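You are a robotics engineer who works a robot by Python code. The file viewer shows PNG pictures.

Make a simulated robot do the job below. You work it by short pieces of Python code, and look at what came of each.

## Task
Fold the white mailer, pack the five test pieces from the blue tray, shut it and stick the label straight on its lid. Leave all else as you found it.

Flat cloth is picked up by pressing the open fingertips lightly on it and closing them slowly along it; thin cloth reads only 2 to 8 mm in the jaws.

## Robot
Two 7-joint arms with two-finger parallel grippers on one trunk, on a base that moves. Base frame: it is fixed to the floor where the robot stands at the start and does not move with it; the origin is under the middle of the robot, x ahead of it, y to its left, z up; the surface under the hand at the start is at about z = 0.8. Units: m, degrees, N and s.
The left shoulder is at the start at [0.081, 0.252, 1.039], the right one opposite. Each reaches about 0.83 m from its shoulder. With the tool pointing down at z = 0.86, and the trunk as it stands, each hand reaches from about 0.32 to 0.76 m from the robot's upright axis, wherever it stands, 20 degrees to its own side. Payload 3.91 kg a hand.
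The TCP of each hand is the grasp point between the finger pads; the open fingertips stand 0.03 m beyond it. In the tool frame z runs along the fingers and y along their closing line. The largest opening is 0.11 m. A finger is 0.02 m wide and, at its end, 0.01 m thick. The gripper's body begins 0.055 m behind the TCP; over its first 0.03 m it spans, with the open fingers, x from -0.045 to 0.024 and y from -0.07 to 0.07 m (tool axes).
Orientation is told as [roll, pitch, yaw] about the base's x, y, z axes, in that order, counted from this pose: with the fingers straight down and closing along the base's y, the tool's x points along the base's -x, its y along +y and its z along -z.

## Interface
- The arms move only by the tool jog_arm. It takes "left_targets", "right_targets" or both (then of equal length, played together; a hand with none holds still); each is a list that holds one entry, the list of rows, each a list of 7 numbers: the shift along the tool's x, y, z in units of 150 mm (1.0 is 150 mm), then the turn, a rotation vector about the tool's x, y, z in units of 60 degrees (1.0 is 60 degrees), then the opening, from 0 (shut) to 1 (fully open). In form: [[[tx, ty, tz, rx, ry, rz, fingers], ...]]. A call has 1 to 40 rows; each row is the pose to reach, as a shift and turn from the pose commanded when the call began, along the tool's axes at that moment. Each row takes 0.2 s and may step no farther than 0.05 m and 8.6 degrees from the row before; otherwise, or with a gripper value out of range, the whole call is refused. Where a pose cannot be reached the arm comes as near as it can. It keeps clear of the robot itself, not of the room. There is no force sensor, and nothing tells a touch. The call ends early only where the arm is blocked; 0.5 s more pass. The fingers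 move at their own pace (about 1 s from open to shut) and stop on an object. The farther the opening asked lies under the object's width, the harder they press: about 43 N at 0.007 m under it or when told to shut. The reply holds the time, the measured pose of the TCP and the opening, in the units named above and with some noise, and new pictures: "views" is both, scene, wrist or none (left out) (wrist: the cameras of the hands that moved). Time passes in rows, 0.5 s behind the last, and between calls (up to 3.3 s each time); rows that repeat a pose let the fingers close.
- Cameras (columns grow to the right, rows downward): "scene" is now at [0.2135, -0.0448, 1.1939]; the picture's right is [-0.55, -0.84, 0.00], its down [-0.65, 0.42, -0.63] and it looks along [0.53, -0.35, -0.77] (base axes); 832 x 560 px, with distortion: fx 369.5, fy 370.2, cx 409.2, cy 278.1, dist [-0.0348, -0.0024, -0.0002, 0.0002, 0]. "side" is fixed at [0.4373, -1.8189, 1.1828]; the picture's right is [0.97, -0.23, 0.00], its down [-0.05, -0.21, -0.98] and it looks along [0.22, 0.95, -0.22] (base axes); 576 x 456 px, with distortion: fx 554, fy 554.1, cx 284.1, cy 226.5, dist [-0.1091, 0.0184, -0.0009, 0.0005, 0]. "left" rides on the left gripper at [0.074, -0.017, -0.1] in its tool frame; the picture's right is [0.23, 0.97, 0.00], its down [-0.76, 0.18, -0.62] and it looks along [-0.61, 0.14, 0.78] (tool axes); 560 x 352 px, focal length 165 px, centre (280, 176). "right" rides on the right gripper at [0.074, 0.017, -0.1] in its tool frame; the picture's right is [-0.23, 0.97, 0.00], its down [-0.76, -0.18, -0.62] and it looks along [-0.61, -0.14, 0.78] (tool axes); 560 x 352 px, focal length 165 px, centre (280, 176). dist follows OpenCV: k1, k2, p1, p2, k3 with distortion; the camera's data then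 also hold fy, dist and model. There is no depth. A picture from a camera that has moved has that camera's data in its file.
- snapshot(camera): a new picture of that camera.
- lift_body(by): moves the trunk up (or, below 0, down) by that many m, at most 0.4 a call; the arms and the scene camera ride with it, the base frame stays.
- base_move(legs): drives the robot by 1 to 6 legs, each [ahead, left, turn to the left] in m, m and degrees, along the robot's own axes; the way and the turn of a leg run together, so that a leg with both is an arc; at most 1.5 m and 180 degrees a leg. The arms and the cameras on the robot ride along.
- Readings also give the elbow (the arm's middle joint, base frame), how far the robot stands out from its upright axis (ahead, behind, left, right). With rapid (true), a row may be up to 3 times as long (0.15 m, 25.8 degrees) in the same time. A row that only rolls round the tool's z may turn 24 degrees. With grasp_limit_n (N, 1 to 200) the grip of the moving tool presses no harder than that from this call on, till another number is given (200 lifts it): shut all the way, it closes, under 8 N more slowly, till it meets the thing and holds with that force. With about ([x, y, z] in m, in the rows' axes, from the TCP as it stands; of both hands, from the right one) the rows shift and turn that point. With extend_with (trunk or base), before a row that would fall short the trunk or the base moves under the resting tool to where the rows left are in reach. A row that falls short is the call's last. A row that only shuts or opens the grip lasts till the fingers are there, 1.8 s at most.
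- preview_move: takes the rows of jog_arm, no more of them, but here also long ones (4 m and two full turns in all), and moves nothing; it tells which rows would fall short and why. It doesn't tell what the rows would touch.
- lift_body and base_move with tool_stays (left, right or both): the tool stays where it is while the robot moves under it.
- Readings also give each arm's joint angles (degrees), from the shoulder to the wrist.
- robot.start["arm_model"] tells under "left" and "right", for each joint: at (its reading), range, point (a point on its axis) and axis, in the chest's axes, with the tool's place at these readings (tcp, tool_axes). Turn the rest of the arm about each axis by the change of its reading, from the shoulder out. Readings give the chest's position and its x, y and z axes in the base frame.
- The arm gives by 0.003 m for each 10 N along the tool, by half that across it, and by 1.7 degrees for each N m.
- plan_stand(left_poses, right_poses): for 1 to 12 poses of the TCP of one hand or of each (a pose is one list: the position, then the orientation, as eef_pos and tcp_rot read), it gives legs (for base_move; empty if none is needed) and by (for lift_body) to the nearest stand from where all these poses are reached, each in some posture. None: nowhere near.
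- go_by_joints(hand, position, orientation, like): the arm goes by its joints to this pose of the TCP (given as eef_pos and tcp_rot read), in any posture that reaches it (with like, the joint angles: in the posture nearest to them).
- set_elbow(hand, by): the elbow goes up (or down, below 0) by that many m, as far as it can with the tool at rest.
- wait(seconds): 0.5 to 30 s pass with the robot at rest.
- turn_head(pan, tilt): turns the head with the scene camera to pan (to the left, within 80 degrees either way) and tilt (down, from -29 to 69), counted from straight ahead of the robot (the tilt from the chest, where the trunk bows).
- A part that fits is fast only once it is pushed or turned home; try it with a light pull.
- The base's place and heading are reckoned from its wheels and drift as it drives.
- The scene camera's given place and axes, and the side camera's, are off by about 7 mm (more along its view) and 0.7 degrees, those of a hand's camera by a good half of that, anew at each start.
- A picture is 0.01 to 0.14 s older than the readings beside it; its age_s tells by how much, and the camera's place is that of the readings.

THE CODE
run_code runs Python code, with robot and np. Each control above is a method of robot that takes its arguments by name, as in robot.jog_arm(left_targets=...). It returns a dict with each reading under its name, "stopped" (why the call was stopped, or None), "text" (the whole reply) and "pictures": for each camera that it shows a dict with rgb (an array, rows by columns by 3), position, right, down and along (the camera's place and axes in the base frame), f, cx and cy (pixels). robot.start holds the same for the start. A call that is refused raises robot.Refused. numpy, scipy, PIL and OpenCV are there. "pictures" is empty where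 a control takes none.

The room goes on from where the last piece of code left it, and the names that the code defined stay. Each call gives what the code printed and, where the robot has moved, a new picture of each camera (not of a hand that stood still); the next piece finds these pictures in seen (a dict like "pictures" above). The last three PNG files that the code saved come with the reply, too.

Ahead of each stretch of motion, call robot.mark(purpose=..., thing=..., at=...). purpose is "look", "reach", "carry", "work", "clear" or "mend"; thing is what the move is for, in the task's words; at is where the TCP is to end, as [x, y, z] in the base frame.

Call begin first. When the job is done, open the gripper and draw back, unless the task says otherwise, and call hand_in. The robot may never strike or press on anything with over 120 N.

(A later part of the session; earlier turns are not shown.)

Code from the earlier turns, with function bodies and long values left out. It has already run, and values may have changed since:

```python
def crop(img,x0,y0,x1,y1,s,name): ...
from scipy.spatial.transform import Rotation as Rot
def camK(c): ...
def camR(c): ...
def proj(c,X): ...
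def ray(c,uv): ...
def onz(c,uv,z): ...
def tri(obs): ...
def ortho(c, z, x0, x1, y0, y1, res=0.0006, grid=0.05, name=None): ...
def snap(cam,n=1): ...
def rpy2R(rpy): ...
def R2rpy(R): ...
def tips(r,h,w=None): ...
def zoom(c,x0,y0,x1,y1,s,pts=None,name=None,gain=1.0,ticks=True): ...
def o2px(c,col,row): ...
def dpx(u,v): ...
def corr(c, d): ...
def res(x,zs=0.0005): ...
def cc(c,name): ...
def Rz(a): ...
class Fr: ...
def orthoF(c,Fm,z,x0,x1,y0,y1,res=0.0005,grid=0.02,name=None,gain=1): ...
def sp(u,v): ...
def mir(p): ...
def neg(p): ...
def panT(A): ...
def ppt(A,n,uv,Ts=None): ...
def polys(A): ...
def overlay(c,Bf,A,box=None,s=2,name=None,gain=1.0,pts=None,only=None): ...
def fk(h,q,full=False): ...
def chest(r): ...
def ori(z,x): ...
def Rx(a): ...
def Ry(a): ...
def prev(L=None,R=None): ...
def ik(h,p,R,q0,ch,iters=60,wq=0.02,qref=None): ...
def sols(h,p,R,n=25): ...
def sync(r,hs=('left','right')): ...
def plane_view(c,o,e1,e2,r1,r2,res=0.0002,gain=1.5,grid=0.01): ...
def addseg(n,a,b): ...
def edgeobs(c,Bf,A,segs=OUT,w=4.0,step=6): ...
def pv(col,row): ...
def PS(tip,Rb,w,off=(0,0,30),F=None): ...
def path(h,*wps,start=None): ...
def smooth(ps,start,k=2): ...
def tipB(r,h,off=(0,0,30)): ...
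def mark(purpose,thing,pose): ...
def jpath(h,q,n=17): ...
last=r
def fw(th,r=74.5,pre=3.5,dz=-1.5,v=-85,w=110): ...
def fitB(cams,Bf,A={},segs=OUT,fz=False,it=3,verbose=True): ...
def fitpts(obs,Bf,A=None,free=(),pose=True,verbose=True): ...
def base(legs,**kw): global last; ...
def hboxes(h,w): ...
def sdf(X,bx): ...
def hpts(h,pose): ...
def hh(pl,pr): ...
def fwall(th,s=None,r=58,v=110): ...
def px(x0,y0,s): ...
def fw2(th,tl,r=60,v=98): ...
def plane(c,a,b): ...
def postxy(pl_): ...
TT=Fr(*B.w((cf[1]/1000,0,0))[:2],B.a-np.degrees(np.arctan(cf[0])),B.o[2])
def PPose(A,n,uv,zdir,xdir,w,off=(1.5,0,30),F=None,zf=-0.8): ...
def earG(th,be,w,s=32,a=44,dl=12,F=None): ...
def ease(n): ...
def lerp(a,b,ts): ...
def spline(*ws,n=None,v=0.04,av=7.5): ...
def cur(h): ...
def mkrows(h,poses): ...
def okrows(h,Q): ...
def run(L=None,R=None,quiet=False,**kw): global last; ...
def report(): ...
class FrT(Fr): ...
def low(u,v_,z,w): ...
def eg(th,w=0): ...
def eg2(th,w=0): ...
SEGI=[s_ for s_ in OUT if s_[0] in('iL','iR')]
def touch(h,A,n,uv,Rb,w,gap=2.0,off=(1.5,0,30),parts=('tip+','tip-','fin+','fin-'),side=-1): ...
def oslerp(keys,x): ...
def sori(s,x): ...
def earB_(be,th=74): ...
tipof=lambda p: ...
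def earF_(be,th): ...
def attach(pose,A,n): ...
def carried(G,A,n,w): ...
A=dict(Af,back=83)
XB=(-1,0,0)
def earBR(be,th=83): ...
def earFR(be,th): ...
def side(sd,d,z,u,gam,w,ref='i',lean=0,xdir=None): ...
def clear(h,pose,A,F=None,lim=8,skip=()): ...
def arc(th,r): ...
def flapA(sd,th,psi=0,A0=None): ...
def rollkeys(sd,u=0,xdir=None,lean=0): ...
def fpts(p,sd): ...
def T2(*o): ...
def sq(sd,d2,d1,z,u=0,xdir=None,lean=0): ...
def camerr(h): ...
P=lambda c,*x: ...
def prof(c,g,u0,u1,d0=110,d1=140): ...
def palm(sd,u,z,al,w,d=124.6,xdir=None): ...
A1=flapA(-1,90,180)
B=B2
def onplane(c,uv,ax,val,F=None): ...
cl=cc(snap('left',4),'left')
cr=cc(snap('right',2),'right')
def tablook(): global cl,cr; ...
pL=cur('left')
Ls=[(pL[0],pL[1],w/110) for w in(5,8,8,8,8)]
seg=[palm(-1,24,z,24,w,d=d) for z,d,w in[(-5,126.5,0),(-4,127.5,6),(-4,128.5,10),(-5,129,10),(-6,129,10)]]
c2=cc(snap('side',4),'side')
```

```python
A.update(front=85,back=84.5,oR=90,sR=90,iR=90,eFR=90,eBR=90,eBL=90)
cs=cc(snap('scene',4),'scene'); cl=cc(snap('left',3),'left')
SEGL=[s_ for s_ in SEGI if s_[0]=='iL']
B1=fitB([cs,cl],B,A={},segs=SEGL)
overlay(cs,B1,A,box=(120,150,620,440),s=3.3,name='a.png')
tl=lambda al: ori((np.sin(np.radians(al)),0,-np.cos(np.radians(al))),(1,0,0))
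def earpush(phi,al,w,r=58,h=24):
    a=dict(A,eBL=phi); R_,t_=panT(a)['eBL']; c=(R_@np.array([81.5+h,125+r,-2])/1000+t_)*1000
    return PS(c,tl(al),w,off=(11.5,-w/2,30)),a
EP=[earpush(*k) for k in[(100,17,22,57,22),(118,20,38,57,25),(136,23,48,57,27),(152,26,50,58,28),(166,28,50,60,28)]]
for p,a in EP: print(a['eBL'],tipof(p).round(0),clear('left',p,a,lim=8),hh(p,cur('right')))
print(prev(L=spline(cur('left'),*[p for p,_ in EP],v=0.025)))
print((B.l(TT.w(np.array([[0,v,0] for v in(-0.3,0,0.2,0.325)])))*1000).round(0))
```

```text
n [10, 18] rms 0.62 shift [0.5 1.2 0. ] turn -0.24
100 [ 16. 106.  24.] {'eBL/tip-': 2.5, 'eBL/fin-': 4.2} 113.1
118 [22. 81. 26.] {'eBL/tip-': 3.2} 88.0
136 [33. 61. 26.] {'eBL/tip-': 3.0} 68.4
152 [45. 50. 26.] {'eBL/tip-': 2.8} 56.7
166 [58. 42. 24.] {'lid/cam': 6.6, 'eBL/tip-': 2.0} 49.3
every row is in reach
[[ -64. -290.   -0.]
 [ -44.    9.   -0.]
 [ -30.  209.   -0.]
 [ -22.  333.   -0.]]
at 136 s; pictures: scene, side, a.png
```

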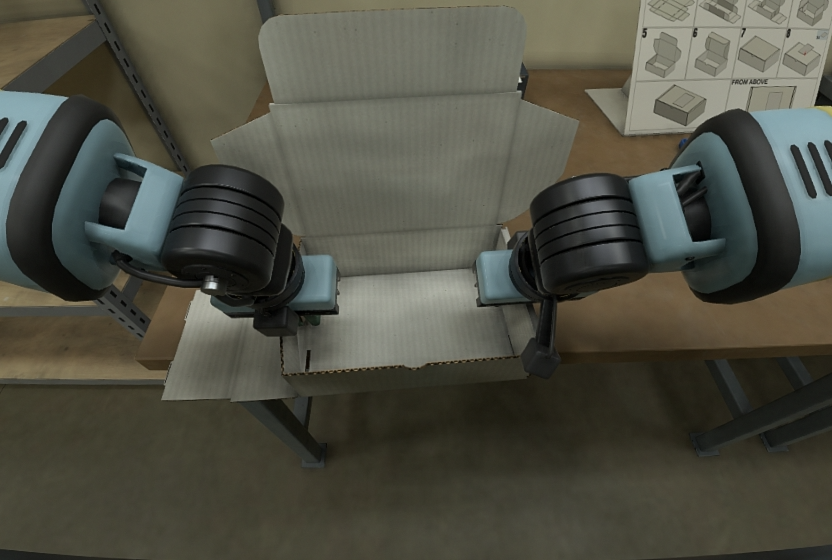

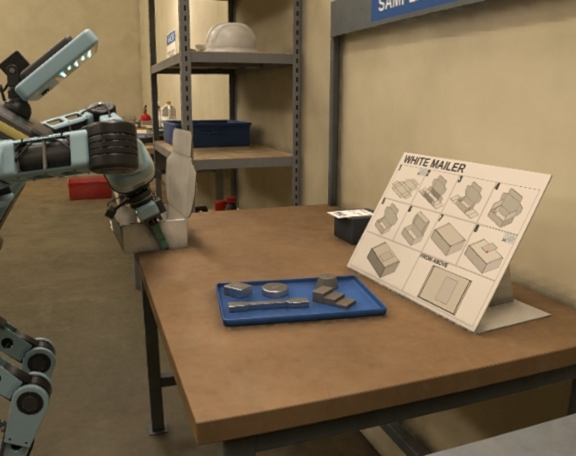

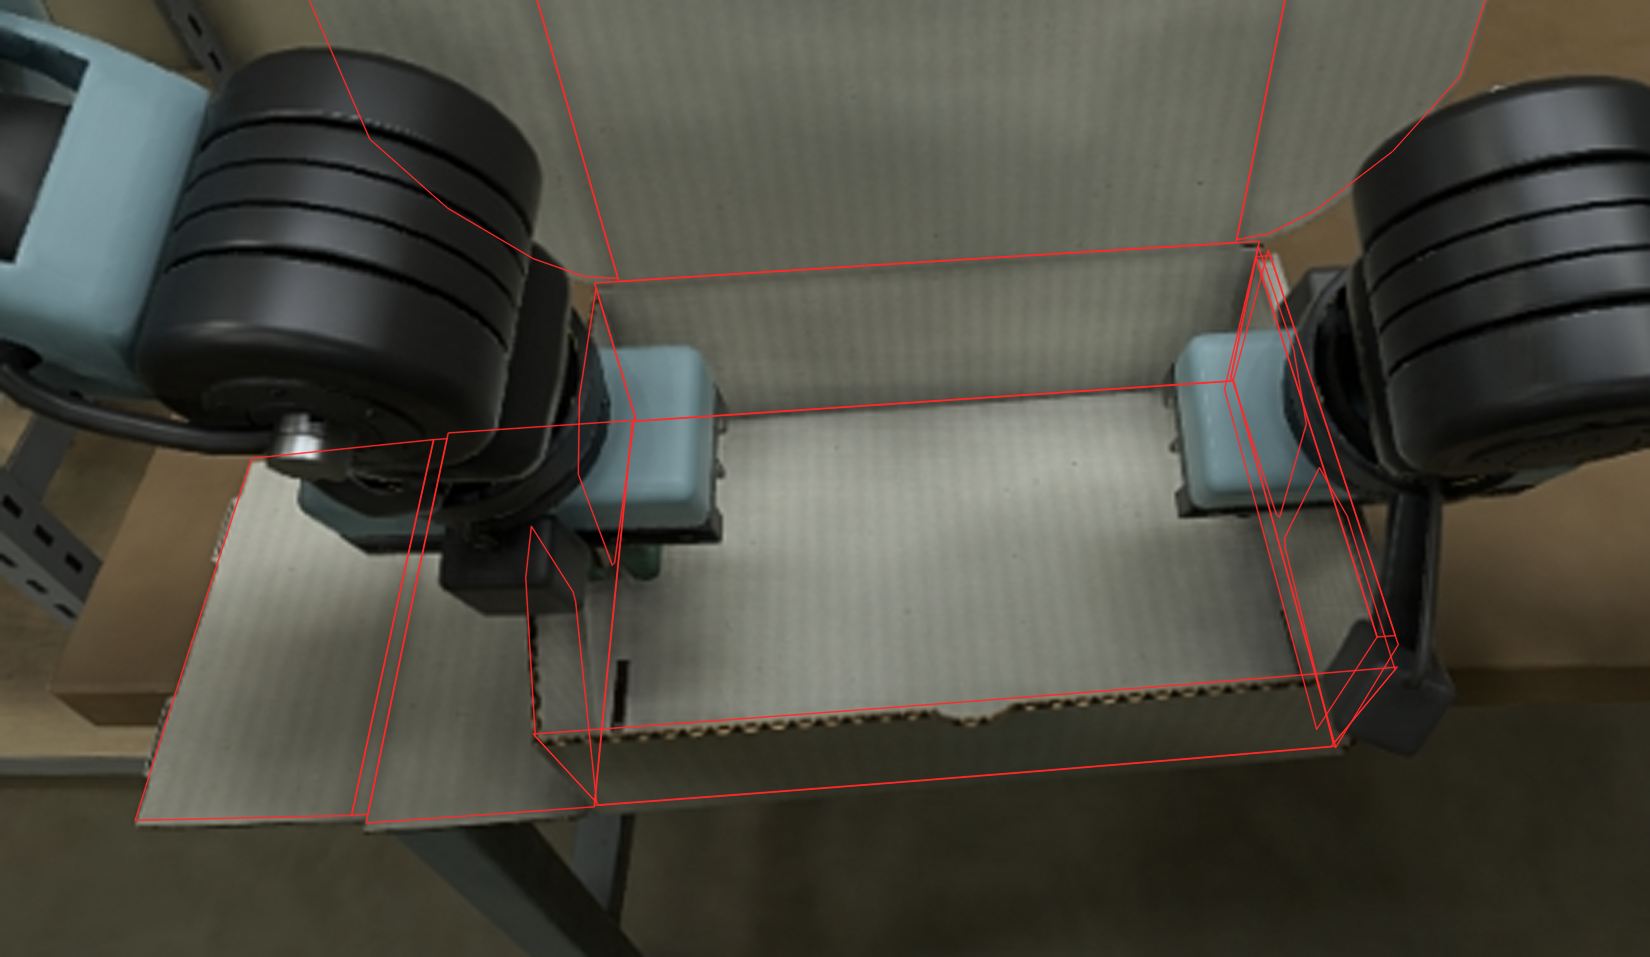

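```python
s0L=side(1,268,-21,-60,50,0,lean=8)
s0La=side(1,303,-8,-61,52,0,lean=8)
pe=EP[-1][0]
def blend(pa,pb,t,tip,w): 
    R_=B.R.T@oslerp(pa[1],pb[1],t) if False else B.R.T@(Rot.from_matrix(pa[1])*Rot.from_rotvec((Rot.from_matrix(pa[1]).inv()*Rot.from_matrix(pb[1])).as_rotvec()*t)).as_matrix()
    return PS(tip,R_,w)
W=[blend(pe,s0L,0.0,(44,54,52),44),blend(pe,s0L,0.15,(22,82,98),30),blend(pe,s0L,0.45,(-20,175,112),8),blend(pe,s0L,0.85,(-52,290,62),0),s0La,s0L]
A2=dict(A,eBL=83)
l1=spline(cur('left'),*[p for p,_ in EP],v=0.022)
l2=spline(pe,*W,v=0.035,av=7)
print(len(l1),len(l2))
for p in l2: print(tipof(p).round(0),clear('left',p,A2,lim=12))
print(prev(L=l1+l2))
K1=[(0,140,-60,49,0,8),(9,137,-56,46,0,7),(19,135,-48,42,0,5),(30,135,-38,37,8,4),(42,135,-28,32,22,2),(54,135,-21,27,38,1),(66,135,-18,23,52,0),(78,135,-18,20,60,0),(90,135,-18,18,64,0)]
P1=[side(1,*arc(th,r),u,g,w,lean=ln) for th,r,u,g,w,ln in K1]
for k,p in zip(K1,P1): print(k,tipof(p).round(0),clear('left',p,flapA(1,k[0],A0=A2),lim=14))
RKL=rollkeys(1,u=-18)
for psi,p in RKL: print(psi,{k:v for k,v in clear('left',p,flapA(1,90,psi),lim=14).items() if 'tip' not in k and 'fin' not in k},hh(p,cur('right')))
print(prev(L=[s0L]+P1+[p for _,p in RKL]))
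```

```text
6 14
[44. 54. 52.] {}
[33. 67. 79.] {}
[20. 86. 99.] {}
[  5. 113. 106.] {}
[ -7. 142. 110.] {}
[-19. 172. 112.] {}
[-28. 201. 109.] {}
[-36. 230. 101.] {}
[-42. 258.  88.] {}
[-49. 283.  70.] {}
[-56. 298.  43.] {}
[-61. 307.  12.] {}
[-64. 307. -19.] {}
[-63. 275. -27.] {'iL/tip+': 0.9, 'iL/fin+': 1.3, 'iL/tip-': 10.8, 'iL/fin-': 10.8}
every row is in reach
(0, 140, -60, 49, 0, 8) [-63. 274.  -9.] {'iL/tip+': -4.3, 'iL/tip-': -2.0}
(9, 137, -56, 46, 0, 7) [-58. 269.  13.] {'iL/tip+': -4.6, 'iL/fin+': 10.3, 'iL/tip-': -0.9, 'iL/fin-': 10.2}
(19, 135, -48, 42, 0, 5) [-50. 261.  35.] {'iL/tip+': -4.9, 'iL/fin+': 6.7, 'iL/tip-': 2.8, 'iL/fin-': 7.3}
(30, 135, -38, 37, 8, 4) [-40. 253.  55.] {'iL/tip+': -1.0, 'iL/fin+': 5.8}
(42, 135, -28, 32, 22, 2) [-30. 239.  71.] {'iL/tip+': 2.2, 'iL/fin+': 7.1}
(54, 135, -21, 27, 38, 1) [-23. 221.  82.] {'iL/tip+': 2.6, 'iL/fin+': 12.2}
(66, 135, -18, 23, 52, 0) [-19. 197.  89.] {'iL/tip+': 2.8}
(78, 135, -18, 20, 60, 0) [-19. 170.  94.] {'iL/tip+': 2.8}
(90, 135, -18, 18, 64, 0) [-20. 141.  95.] {'eFL/tip-': 12.9, 'iL/tip+': 2.8}
20 {} 175.1
40 {} 157.0
60 {} 144.0
80 {} 136.0
100 {} 126.3
120 {} 116.1
140 {'lid/cam': 13.7, 'wL/cam': 13.7} 114.0
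160 {'lid/cam': 13.0, 'wL/cam': 13.0} 122.5
172 {'lid/cam': 12.8, 'wL/cam': 12.7, 'oL/knu-': 13.9, 'sL/knu-': 13.9} 128.5
every row is in reach
at 136 s; pictures: scene, side
```

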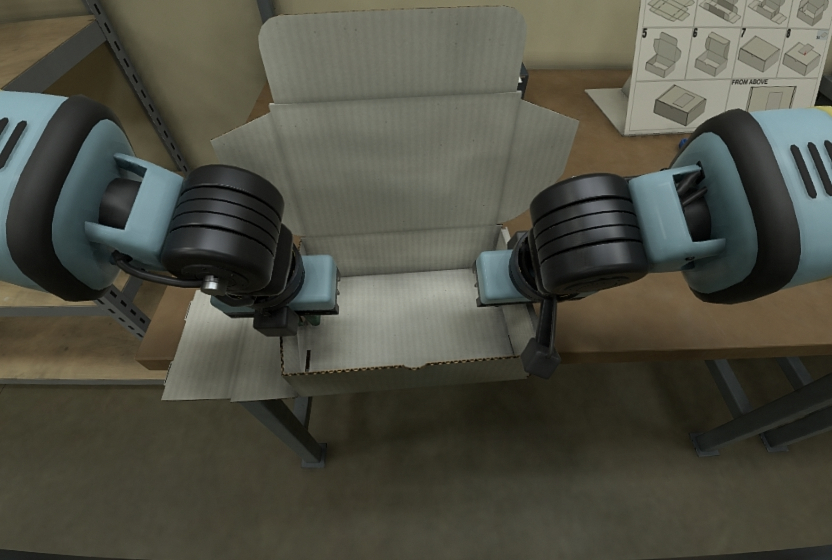

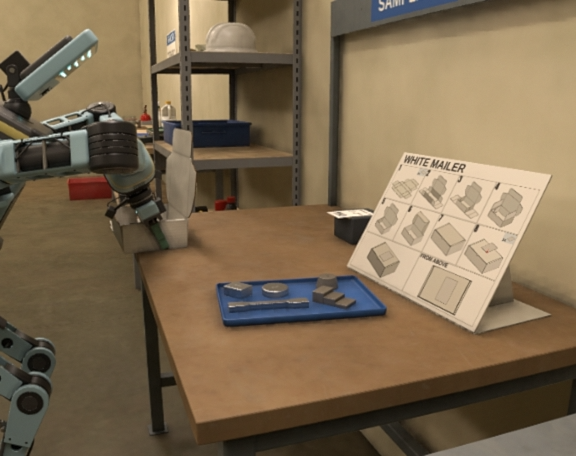

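```python
pL=cur('left'); up=(pL[0]+np.array([0,0,0.011]),pL[1],12/110)
l1=[up]+spline(up,*[p for p,_ in EP],v=0.022)
mark('work','left back ear of the white mailer',l1[-1])
r=run(L=l1,R=[palm(-1,24,-4,24,10,d=127.5),palm(-1,24,-3,24,10,d=126.3)])
cl1=cc(snap('left'),'left'); overlay(cl1,B,dict(A,eBL=166),s=2,name='b.png')
mark('reach','left side flap of the white mailer',l2[-1])
r=run(L=l2)
cs=cc(snap('scene',3),'scene')
overlay(cs,B,dict(A,eBL=83),box=(60,150,620,440),s=3,name='a.png')
cl=cc(snap('left',2),'left'); overlay(cl,B,dict(A,eBL=83),s=2,name='c.png')
```

```text
t 138.1 left tip [56.2 42.4 21.1] err [-1.4 -0.  -2.9] [0.3 0.2 0.2] w 0.05 q [ 142.   18. -114.  116. -110.   73.  108.]
t 138.1 right tip [  24.2 -124.4    5.6] err [0.6 1.9 8.8] [ 0.2  0.9 -0.2] w 0.0105 q [ 134.   35. -110.  125.   66.  -73.   91.]
t 141.3 left tip [-60.9 274.7 -29.6] err [ 1.6 -0.7 -2.2] [ 0.1 -0.1  0. ] w 0.0 q [ 129.   90. -118.  130.  -72.   44.   36.]
t 141.3 right tip [  24.6 -123.8    5.7] err [0.9 2.4 8.9] [ 0.2  0.6 -0.1] w 0.0105 q [ 134.   35. -110.  125.   66.  -73.   91.]
at 141 s; pictures: scene, left, side, b.png, a.png, c.png
```

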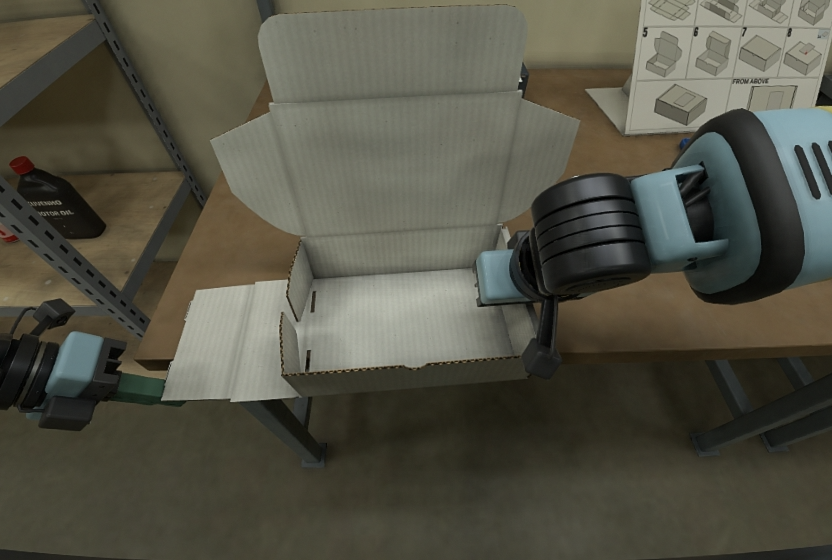

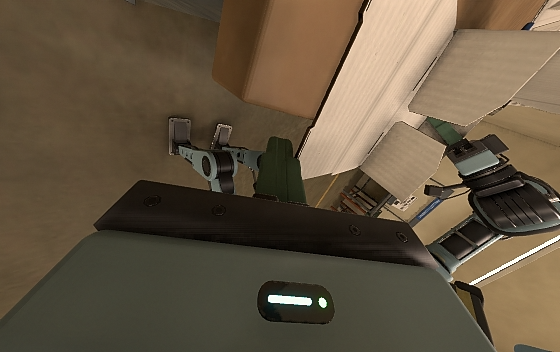

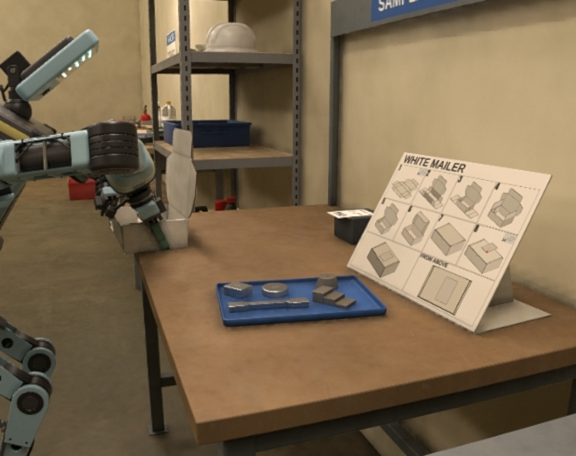

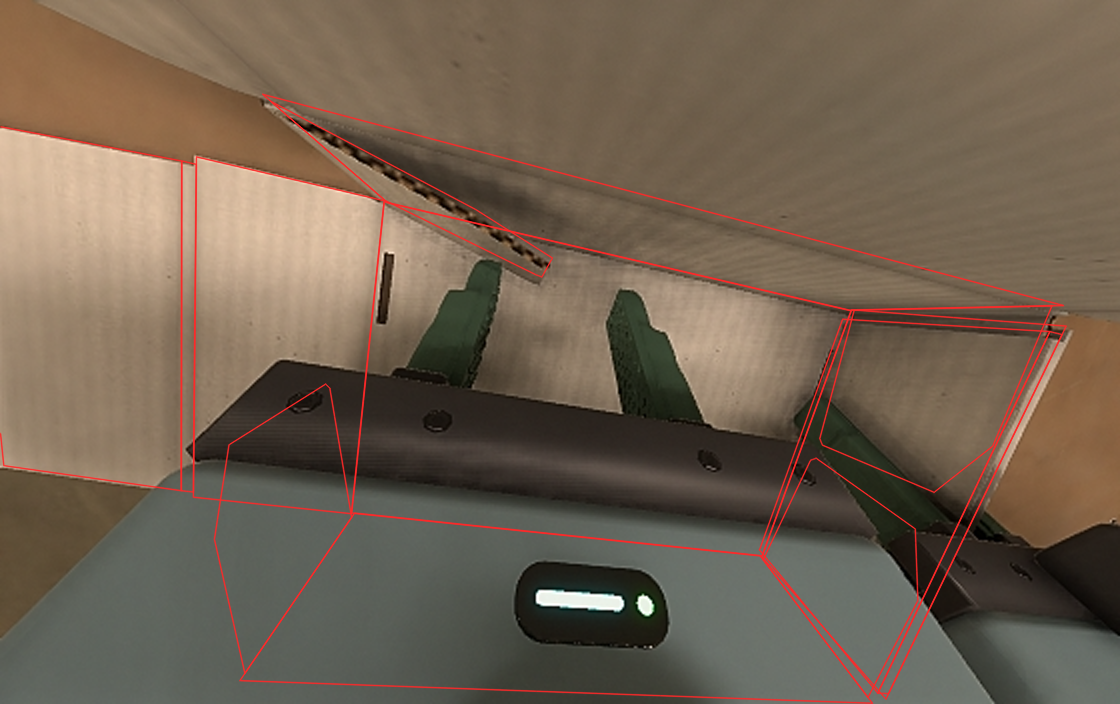

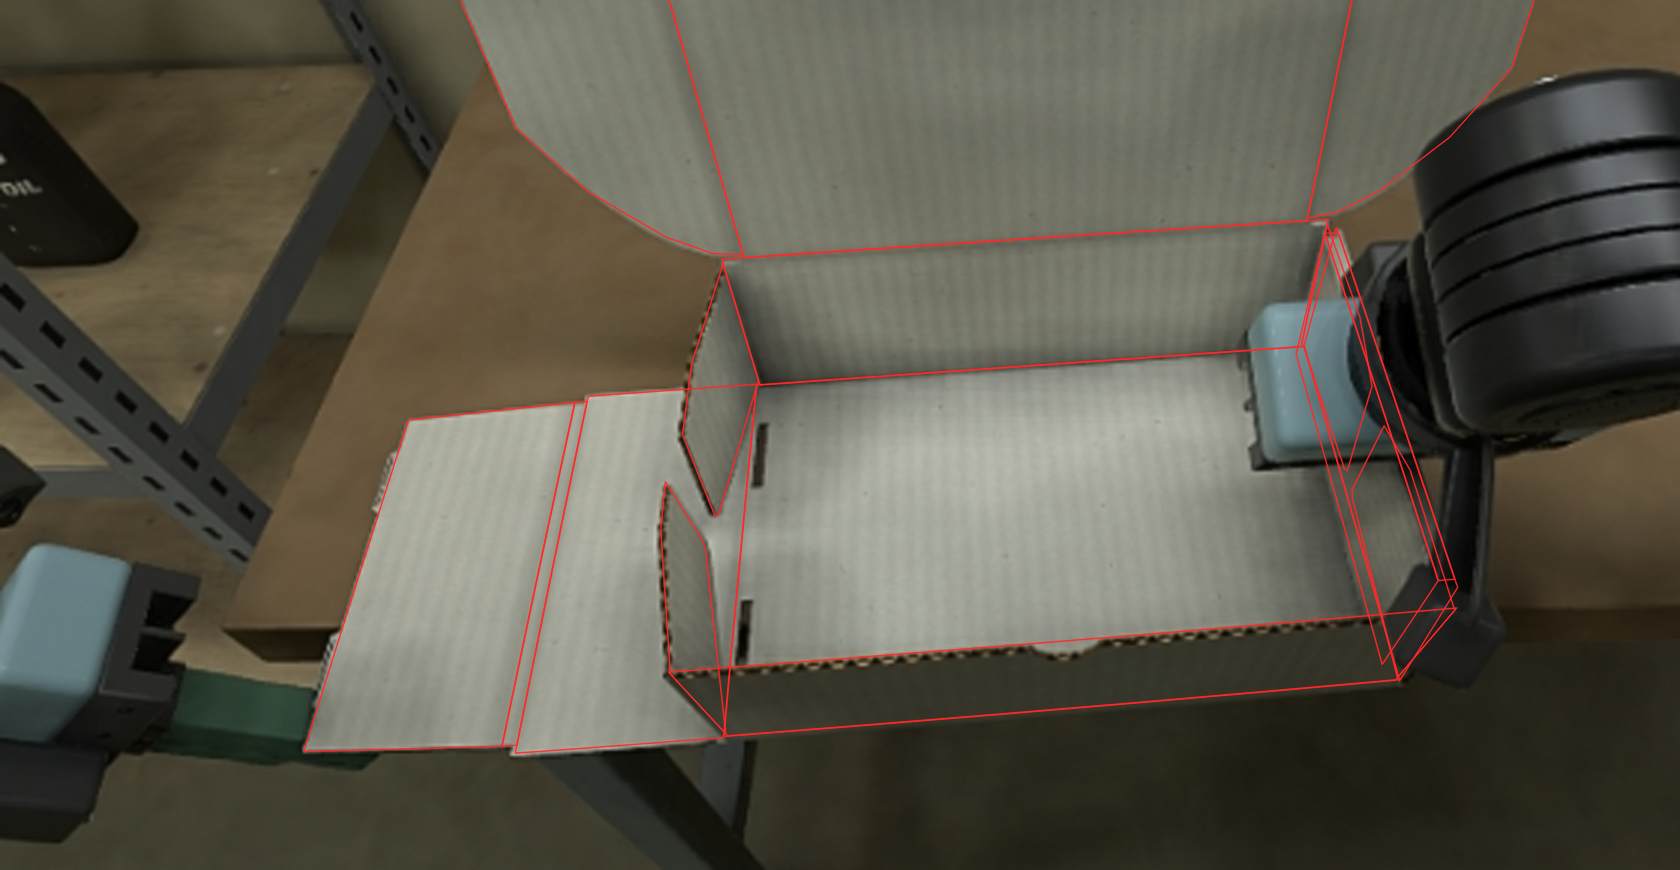

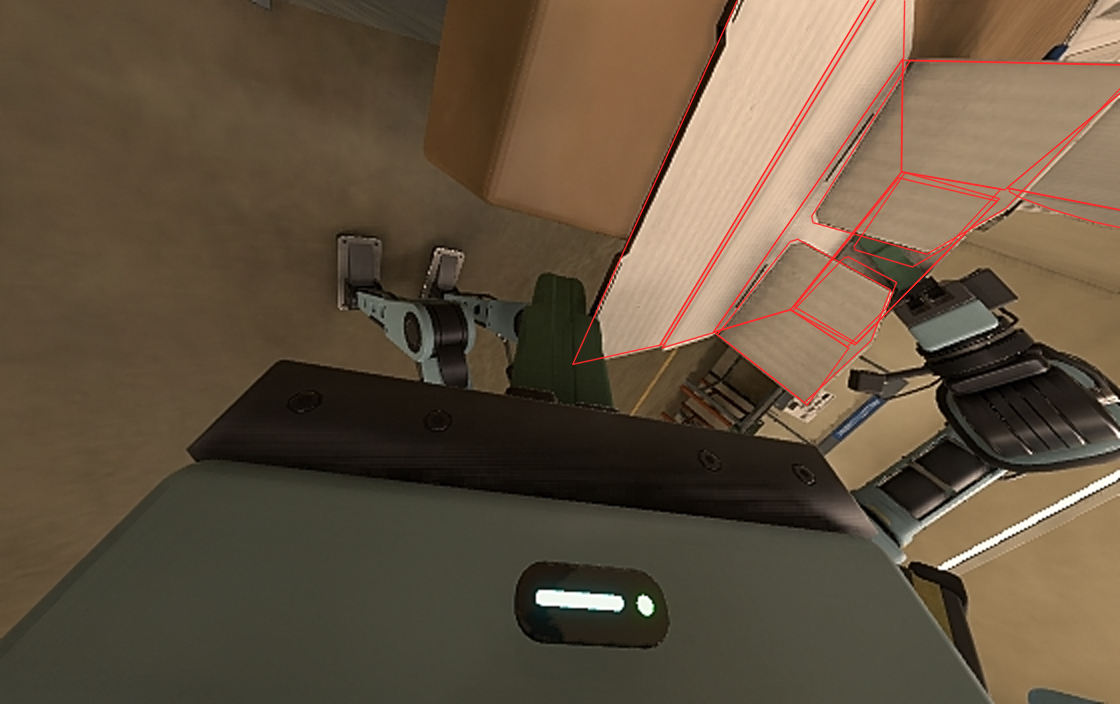

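```python
seg=spline(cur('left'),*P1,v=0.02,av=6); print(len(seg))
mark('work','left side flap of the white mailer',seg[-1])
r=run(L=seg)
A1=flapA(1,85,10); A1.update(eFL=90,eBL=90)
cs=cc(snap('scene',3),'scene')
overlay(cs,B,A1,box=(130,170,560,430),s=4,name='a.png')
cl=cc(snap('left',2),'left'); overlay(cl,B,A1,s=2,name='c.png')
```

```text
11
t 143.9 left tip [-17.5 141.6  94.7] err [ 2.2  0.1 -0.3] [ 0.1  0.2 -0.3] w 0.0643 q [ 128.   73. -112.  123.  -18.   34.   -0.]
t 143.9 right tip [  25.2 -126.5    5.6] err [ 1.7 -0.2  8.8] [ 0.1  0.9 -0.3] w 0.0102 q [ 134.   35. -110.  124.   66.  -73.   91.]
at 144 s; pictures: scene, left, side, a.png, c.png
```

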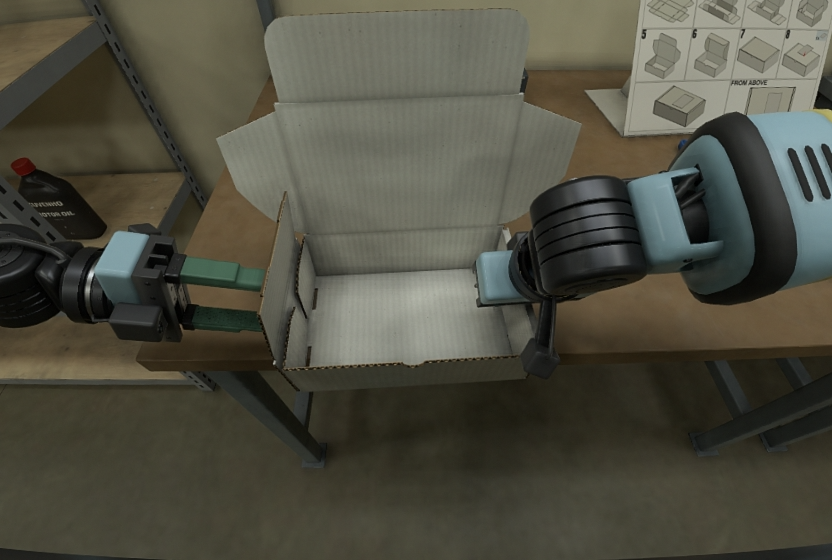

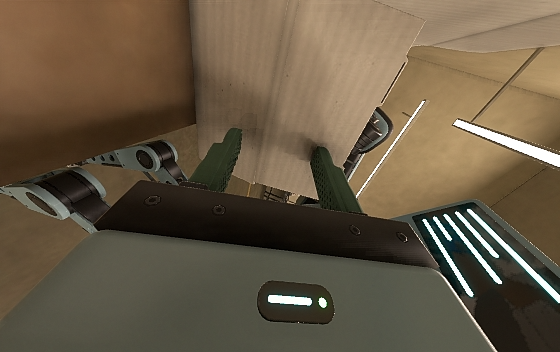

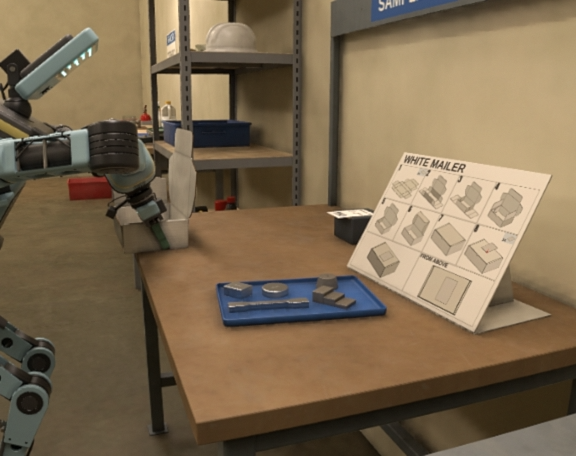

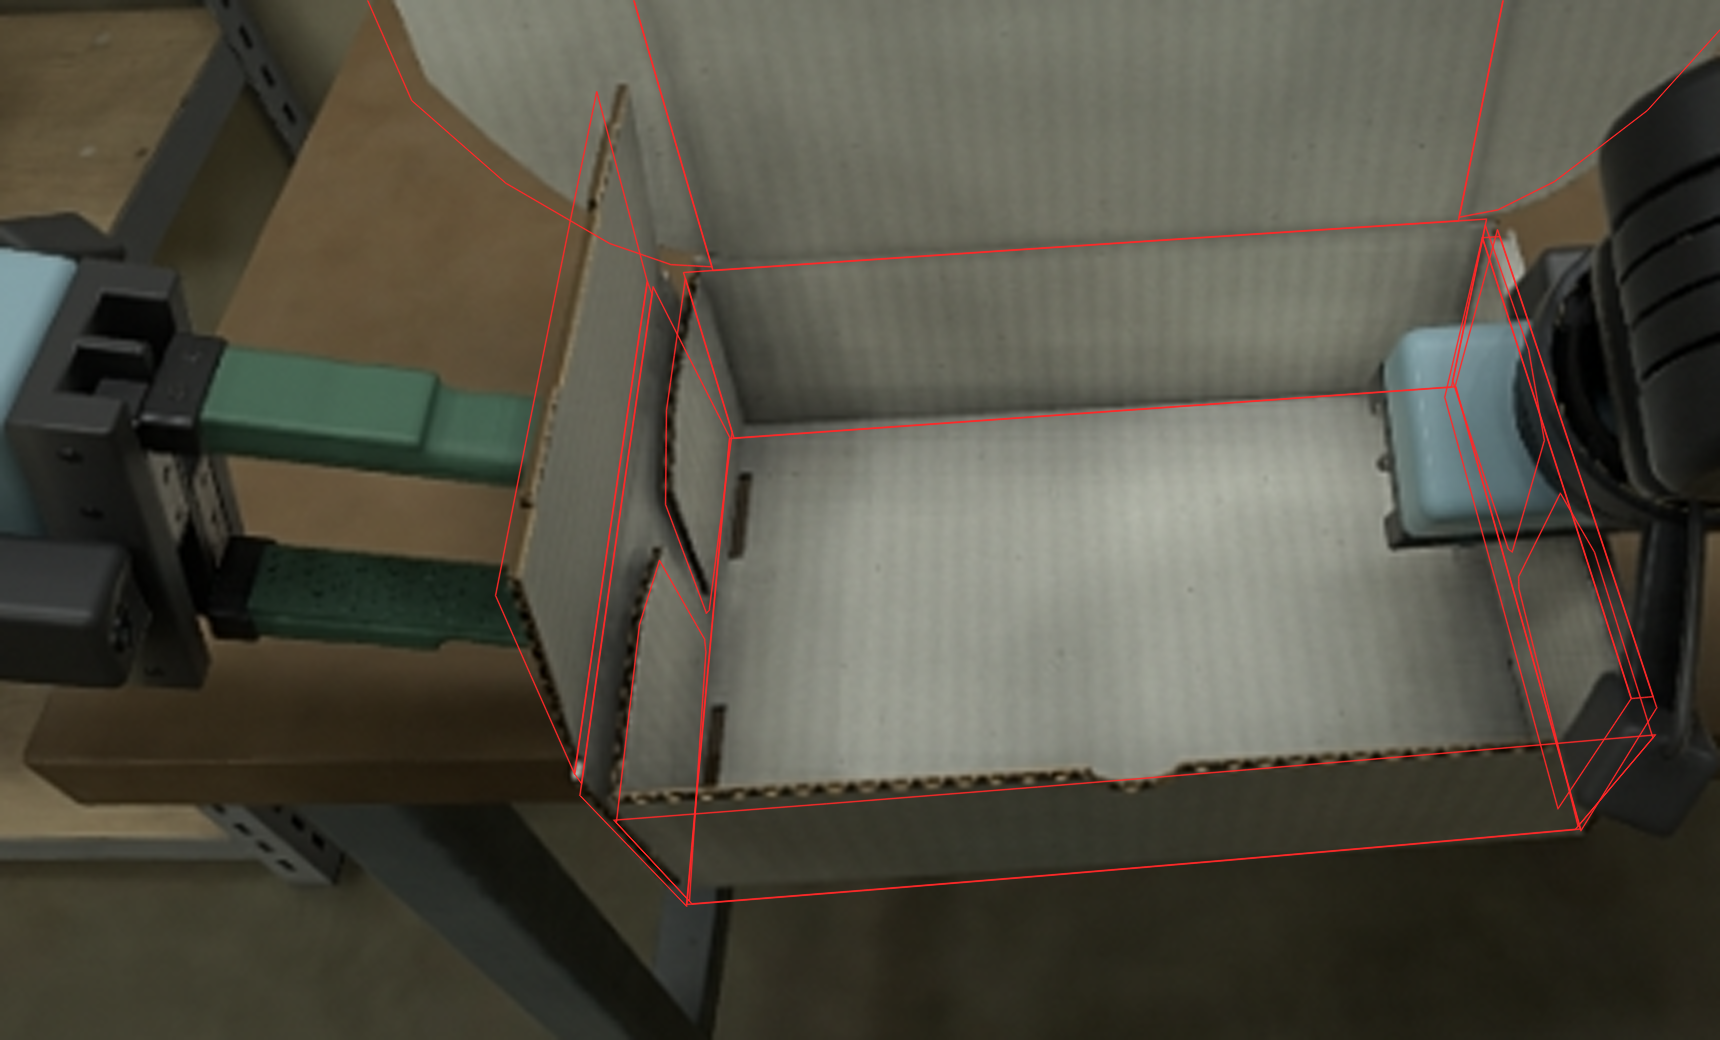

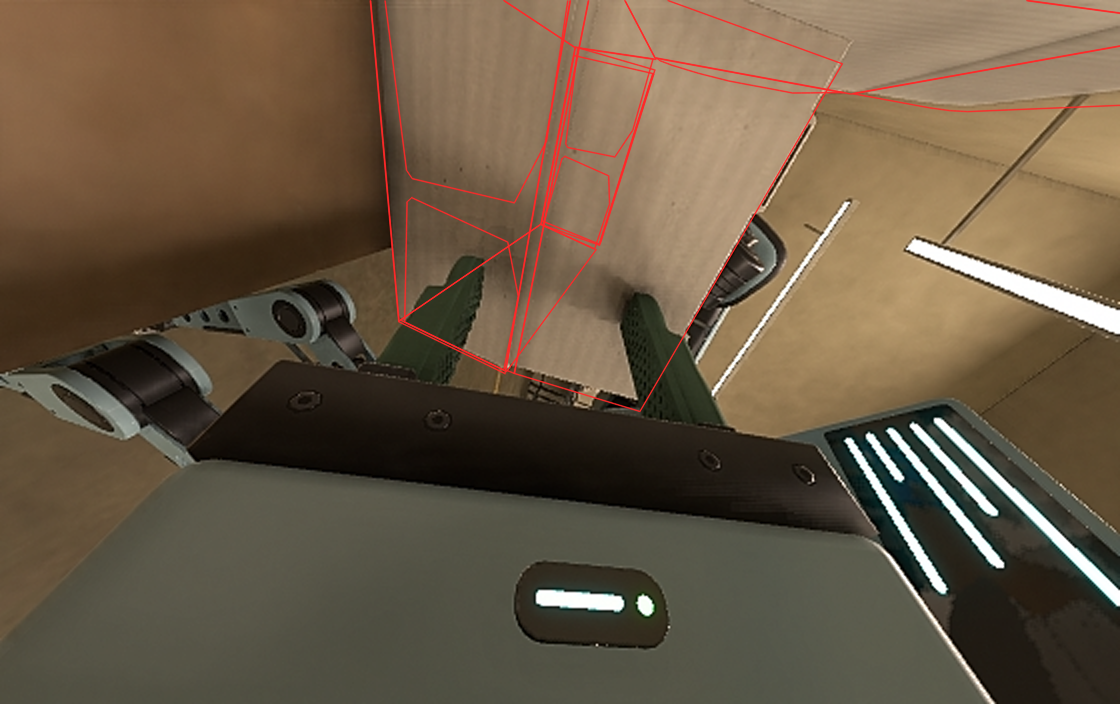

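```python
p4=px(130,170,4); p2=px(0,0,2)
obs=[(cs,'base',(81.5,125),p4(745,424)),(cs,'base',(58.5,122),p4(745,476)),(cs,'base',(28,122),p4(736,557)),(cs,'base',(-28,122),p4(720,707)),(cs,'front',(-156,125),p4(622,800)),
(cs,'iL',(75.7,283),p4(623,88)),(cs,'iL',(-75.7,283),p4(513,580)),(cs,'oL',(-84,203),p4(578,772)),(cs,'back',(156.5,125),p4(695,264)),(cs,'back',(156.5,-125),p4(1497,222)),(cs,'base',(-82.5,-126),p4(1583,830)),
(cl,'iL',(75.7,283),p2(850,41)),(cl,'oL',(-84,203),p2(508,367))]
B2,A2=fitpts(obs,B,dict(A1,sL=0,iL=10),free=('oL','iL','front','back'))
overlay(cs,B2,A2,box=(130,170,560,430),s=4,name='a.png')
print(B2.l(np.array(last['right_eef_pos'])+rpy2R(last['right_tcp_rot'])[:,2]*.03)*1000)
```

```text
res [-0.2  0.1  0.6  0.5  0.8 -0.7  0.7  0.9 -1.3 -0.1 -0.7 -2.7  0.1 -2.2  0.9  2.1 -0.   0.   0.3 -0.1 -1.  -0.3 -0.8 -0.3 -1.3  0.8] shift [ 3.2 -1.8  0. ] turn -1.05 {'oL': np.float64(84.8), 'iL': np.float64(12.5), 'front': np.float64(84.6), 'back': np.float64(86.6)}
[  24.2695 -124.2667    5.5716]
at 144 s; pictures: a.png
```

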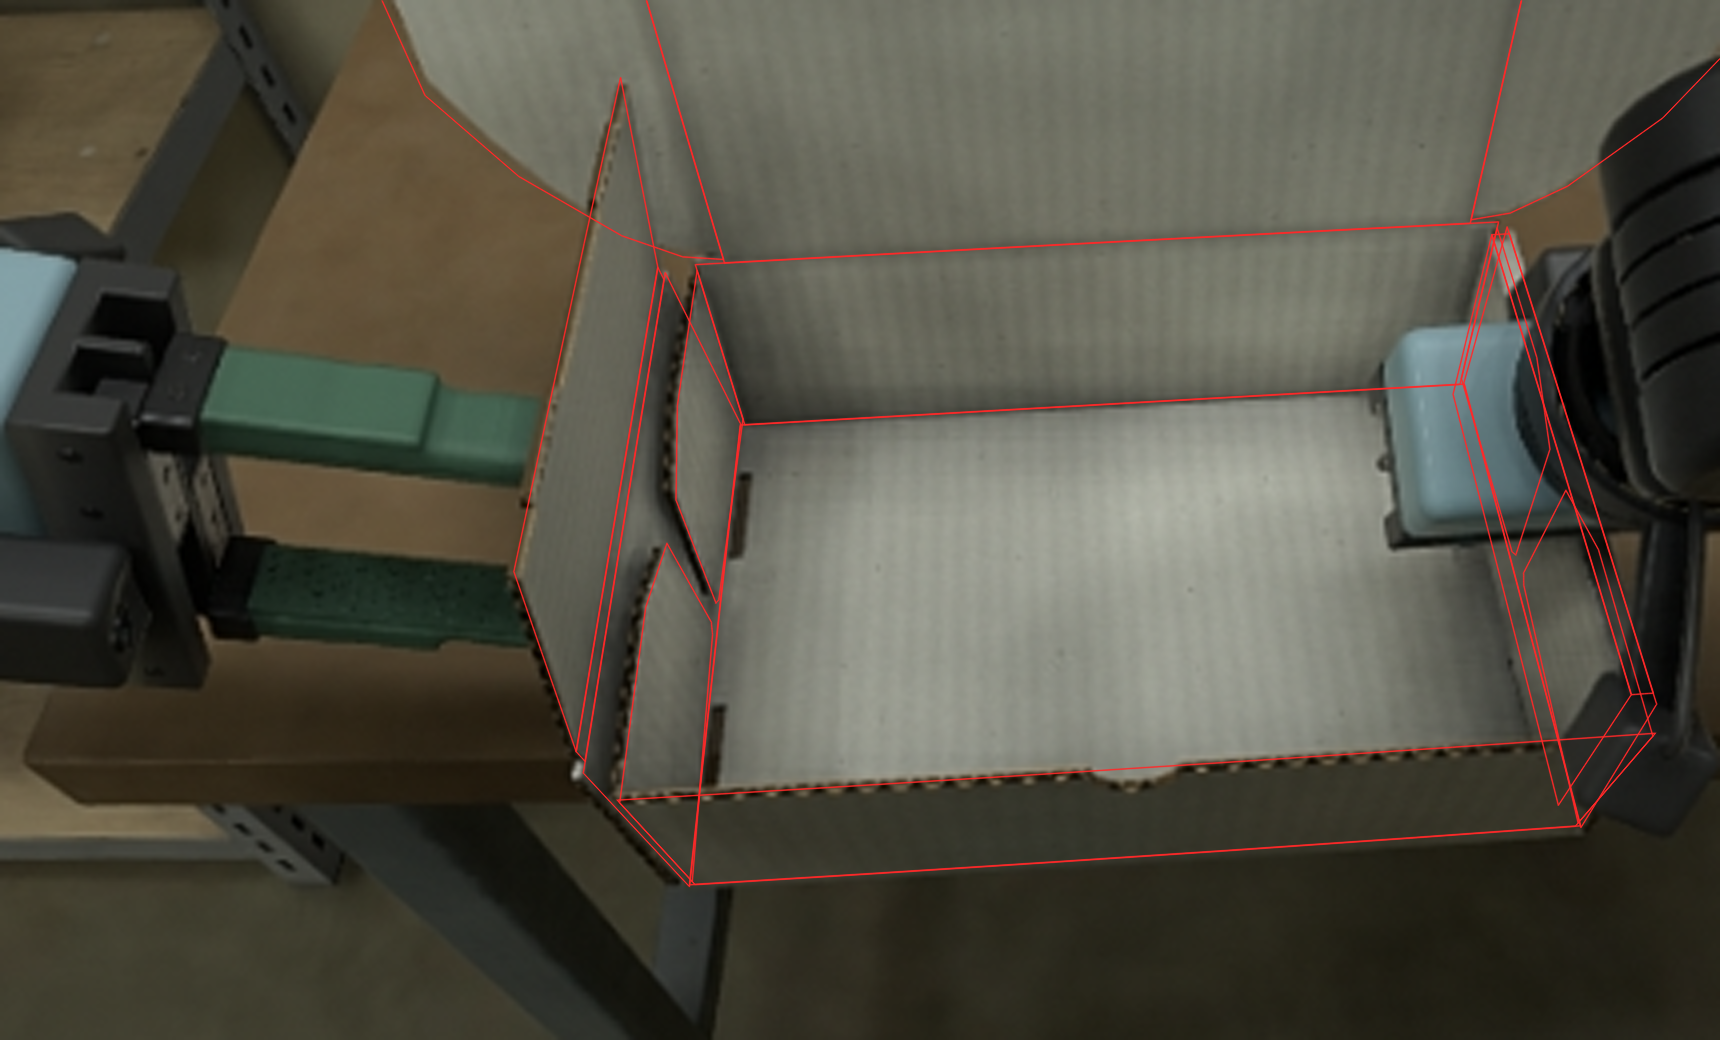

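```python
B=Fr(*(B2.o[:2]+B2.R[:2,1]*0.0008),B2.a,B2.o[2]); A.update(back=85.5,eFL=90,eBL=90)
def sideT(sd,d,z,u,gam,w,ref,al):
    g=np.radians(gam); Rb=Ry(-al)@ori((0,-sd*np.cos(g),-np.sin(g)),(1,0,0) if sd>0 else XB)
    up_=np.sign(Rb[:,1]@np.array([0,-sd*np.sin(g),np.cos(g)]))
    y={'i':up_*(w/2+10),'ip':up_*w/2,'o':-up_*w/2,'c':0}[ref]
    return PS((u,sd*d,z),Rb,w,off=(0,y,30))
print((B.R.T@sideT(1,100,20,0,90,10,'c',24)[1]).round(2))
ks=[(20,'i',107,134,-16,19,68,2),(40,'i',89,125,-8,31,68,7),(60,'i',76,110,3,46,65,13),(80,'i',68,91,14,62,60,18),(100,'ip',68,70,22,75,63,22),(120,'ip',73,52,26,85,56,24),(140,'ip',84,36,27,90,45,24),(160,'ip',101,25,27,90,28,24),(172,'ip',113,19,27,90,16,24)]
RKL=[(psi,sideT(1,d,z,u,g,w,ref,al)) for psi,ref,d,z,u,g,w,al in ks]
for psi,p in RKL: print(psi,fpts(p,1)[:2],fpts(p,1)[2:],tipof(p).round(0),clear('left',p,flapA(1,90,psi),lim=12),hh(p,cur('right')))
print(prev(L=spline(cur('left'),*[p for _,p in RKL],v=0.014,av=5.5)+[palm(1,27,0,24,10)]))
```

```text
[[ 0.91 -0.    0.41]
 [-0.   -1.   -0.  ]
 [ 0.41  0.   -0.91]]
20 [(np.float64(135.6), np.float64(50.9)), (np.float64(132.4), np.float64(60.3))] [(np.float64(110.3), np.float64(124.6)), (np.float64(107.0), np.float64(134.1))] [-15. 121.  92.] {'eFL/tip-': 7.4, 'oL/tip-': 5.9, 'iL/tip+': 0.1} 171.6
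40 [(np.float64(134.3), np.float64(50.3)), (np.float64(129.2), np.float64(58.8))] [(np.float64(94.2), np.float64(116.7)), (np.float64(89.0), np.float64(125.2))] [ -3. 112.  88.] {'eFL/tip-': 4.2, 'eBL/tip-': 4.2, 'oL/tip-': 2.7, 'iL/tip+': -0.8} 153.5
60 [(np.float64(137.1), np.float64(52.8)), (np.float64(130.0), np.float64(59.6))] [(np.float64(83.2), np.float64(103.6)), (np.float64(76.0), np.float64(110.3))] [ 10. 107.  81.] {'eBL/tip-': 5.0, 'wL/cam': 7.5, 'oL/tip-': 3.5, 'iL/tip+': -0.8} 140.4
80 [(np.float64(138.6), np.float64(55.7)), (np.float64(129.8), np.float64(60.2))] [(np.float64(76.8), np.float64(87.0)), (np.float64(68.0), np.float64(91.5))] [ 20. 103.  73.] {'eBL/tip-': 4.8, 'wL/cam': 7.4, 'oL/tip-': 3.4, 'sL/tip-': 9.4, 'iL/tip+': -2.2} 132.2
100 [(np.float64(138.5), np.float64(53.0)), (np.float64(128.9), np.float64(55.4))] [(np.float64(68.0), np.float64(70.6)), (np.float64(58.3), np.float64(73.0))] [25. 98. 62.] {'eBL/tip-': 4.0, 'oL/tip-': 2.4, 'oL/fin-': 9.6, 'sL/tip-': 7.1, 'sL/fin-': 9.6, 'iL/tip+': -0.6} 123.2
120 [(np.float64(138.7), np.float64(47.4)), (np.float64(128.8), np.float64(48.2))] [(np.float64(73.0), np.float64(52.6)), (np.float64(63.0), np.float64(53.4))] [ 27. 101.  50.] {'eBL/tip-': 3.8, 'eBL/fin-': 8.6, 'oL/tip-': 2.3, 'oL/fin-': 4.7, 'sL/tip-': 4.6, 'sL/fin-': 4.7, 'iL/tip+': 0.8, 'iL/tip-': 9.6, 'iL/fin-': 9.6} 111.9
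140 [(np.float64(139.0), np.float64(36.6)), (np.float64(129.0), np.float64(36.6))] [(np.float64(84.0), np.float64(36.6)), (np.float64(74.0), np.float64(36.6))] [ 27. 107.  36.] {'eBL/tip-': 4.0, 'eBL/fin-': 4.0, 'oL/tip-': 2.5, 'oL/fin-': 2.5, 'sL/tip-': 10.6, 'sL/fin-': 2.5, 'iL/tip+': 0.8, 'iL/fin-': 7.7} 109.9
160 [(np.float64(139.0), np.float64(25.6)), (np.float64(129.0), np.float64(25.6))] [(np.float64(101.0), np.float64(25.6)), (np.float64(91.0), np.float64(25.6))] [ 27. 115.  25.] {'eFL/fin-': 9.4, 'eBL/tip-': 4.0, 'eBL/fin-': 4.0, 'oL/tip-': 2.5, 'oL/fin-': 2.5, 'oL/knu-': 7.6, 'sL/fin-': 2.5, 'sL/knu-': 7.6, 'iL/tip+': 1.1, 'iL/fin+': 8.7, 'iL/fin-': 7.9, 'iL/knu-': 10.1} 118.4
172 [(np.float64(139.0), np.float64(19.6)), (np.float64(129.0), np.float64(19.6))] [(np.float64(113.0), np.float64(19.6)), (np.float64(103.0), np.float64(19.6))] [ 27. 121.  19.] {'eFL/fin-': 7.2, 'eBL/tip+': 12.0, 'eBL/tip-': 4.0, 'eBL/fin-': 4.0, 'oL/tip-': 2.5, 'oL/fin-': 2.5, 'oL/knu-': 2.8, 'oL/body': 8.6, 'oL/block': 10.1, 'sL/fin+': 8.0, 'sL/knu+': 8.1, 'sL/fin-': 2.5, 'sL/knu-': 2.8, 'sL/body': 8.2, 'sL/block': 9.7, 'iL/tip+': -0.3, 'iL/fin+': 3.2, 'iL/knu+': 8.1, 'iL/tip-': 11.8, 'iL/fin-': 8.0, 'iL/knu-': 8.0, 'iL/body': 8.2, 'iL/block': 9.7} 124.3
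every row is in reach
at 144 s; pictures: scene, side
```

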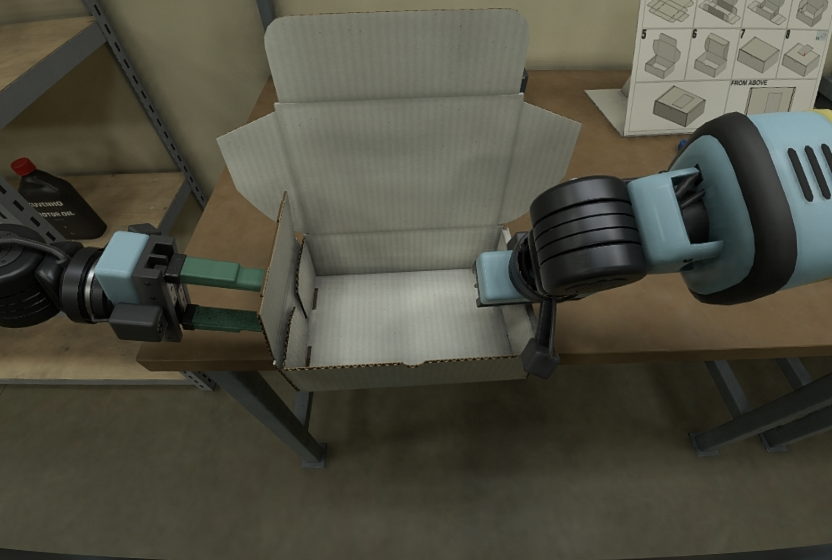

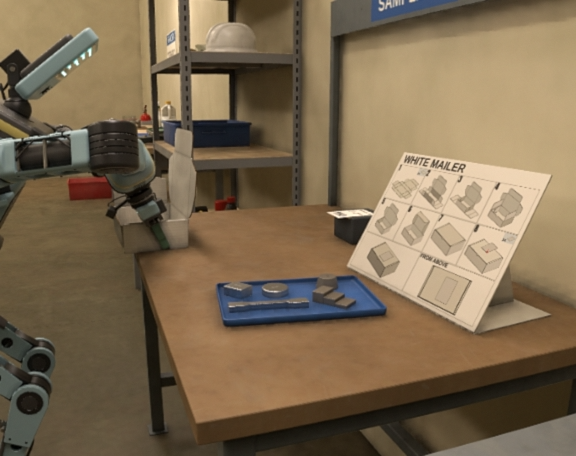

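```python
seg=spline(cur('left'),*[p for _,p in RKL[:5]],v=0.014,av=5.5); print(len(seg))
mark('work','left inner wall of the white mailer',seg[-1])
r=run(L=seg)
A1=flapA(1,89,103)
cs=cc(snap('scene',3),'scene')
overlay(cs,B,A1,box=(170,170,560,430),s=4,name='a.png')
cr=cc(snap('right',2),'right'); overlay(cr,B,A1,box=(300,0,560,260),s=4,name='b.png')
cl=cc(snap('left',2),'left'); overlay(cl,B,A1,s=2,name='c.png')
```

```text
13
t 147.4 left tip [25.  98.7 61.9] err [-0.1  0.2 -0.5] [ 0.2 -0.1 -0. ] w 0.0642 q [ 163.   32. -132.  129. -102.   42.  100.]
t 147.4 right tip [  24.7 -125.5    5.6] err [ 2.  -0.4  8.8] [-0.2  0.8 -0.5] w 0.0107 q [ 134.   35. -110.  124.   66.  -73.   91.]
at 147 s; pictures: scene, left, side, a.png, b.png, c.png
```

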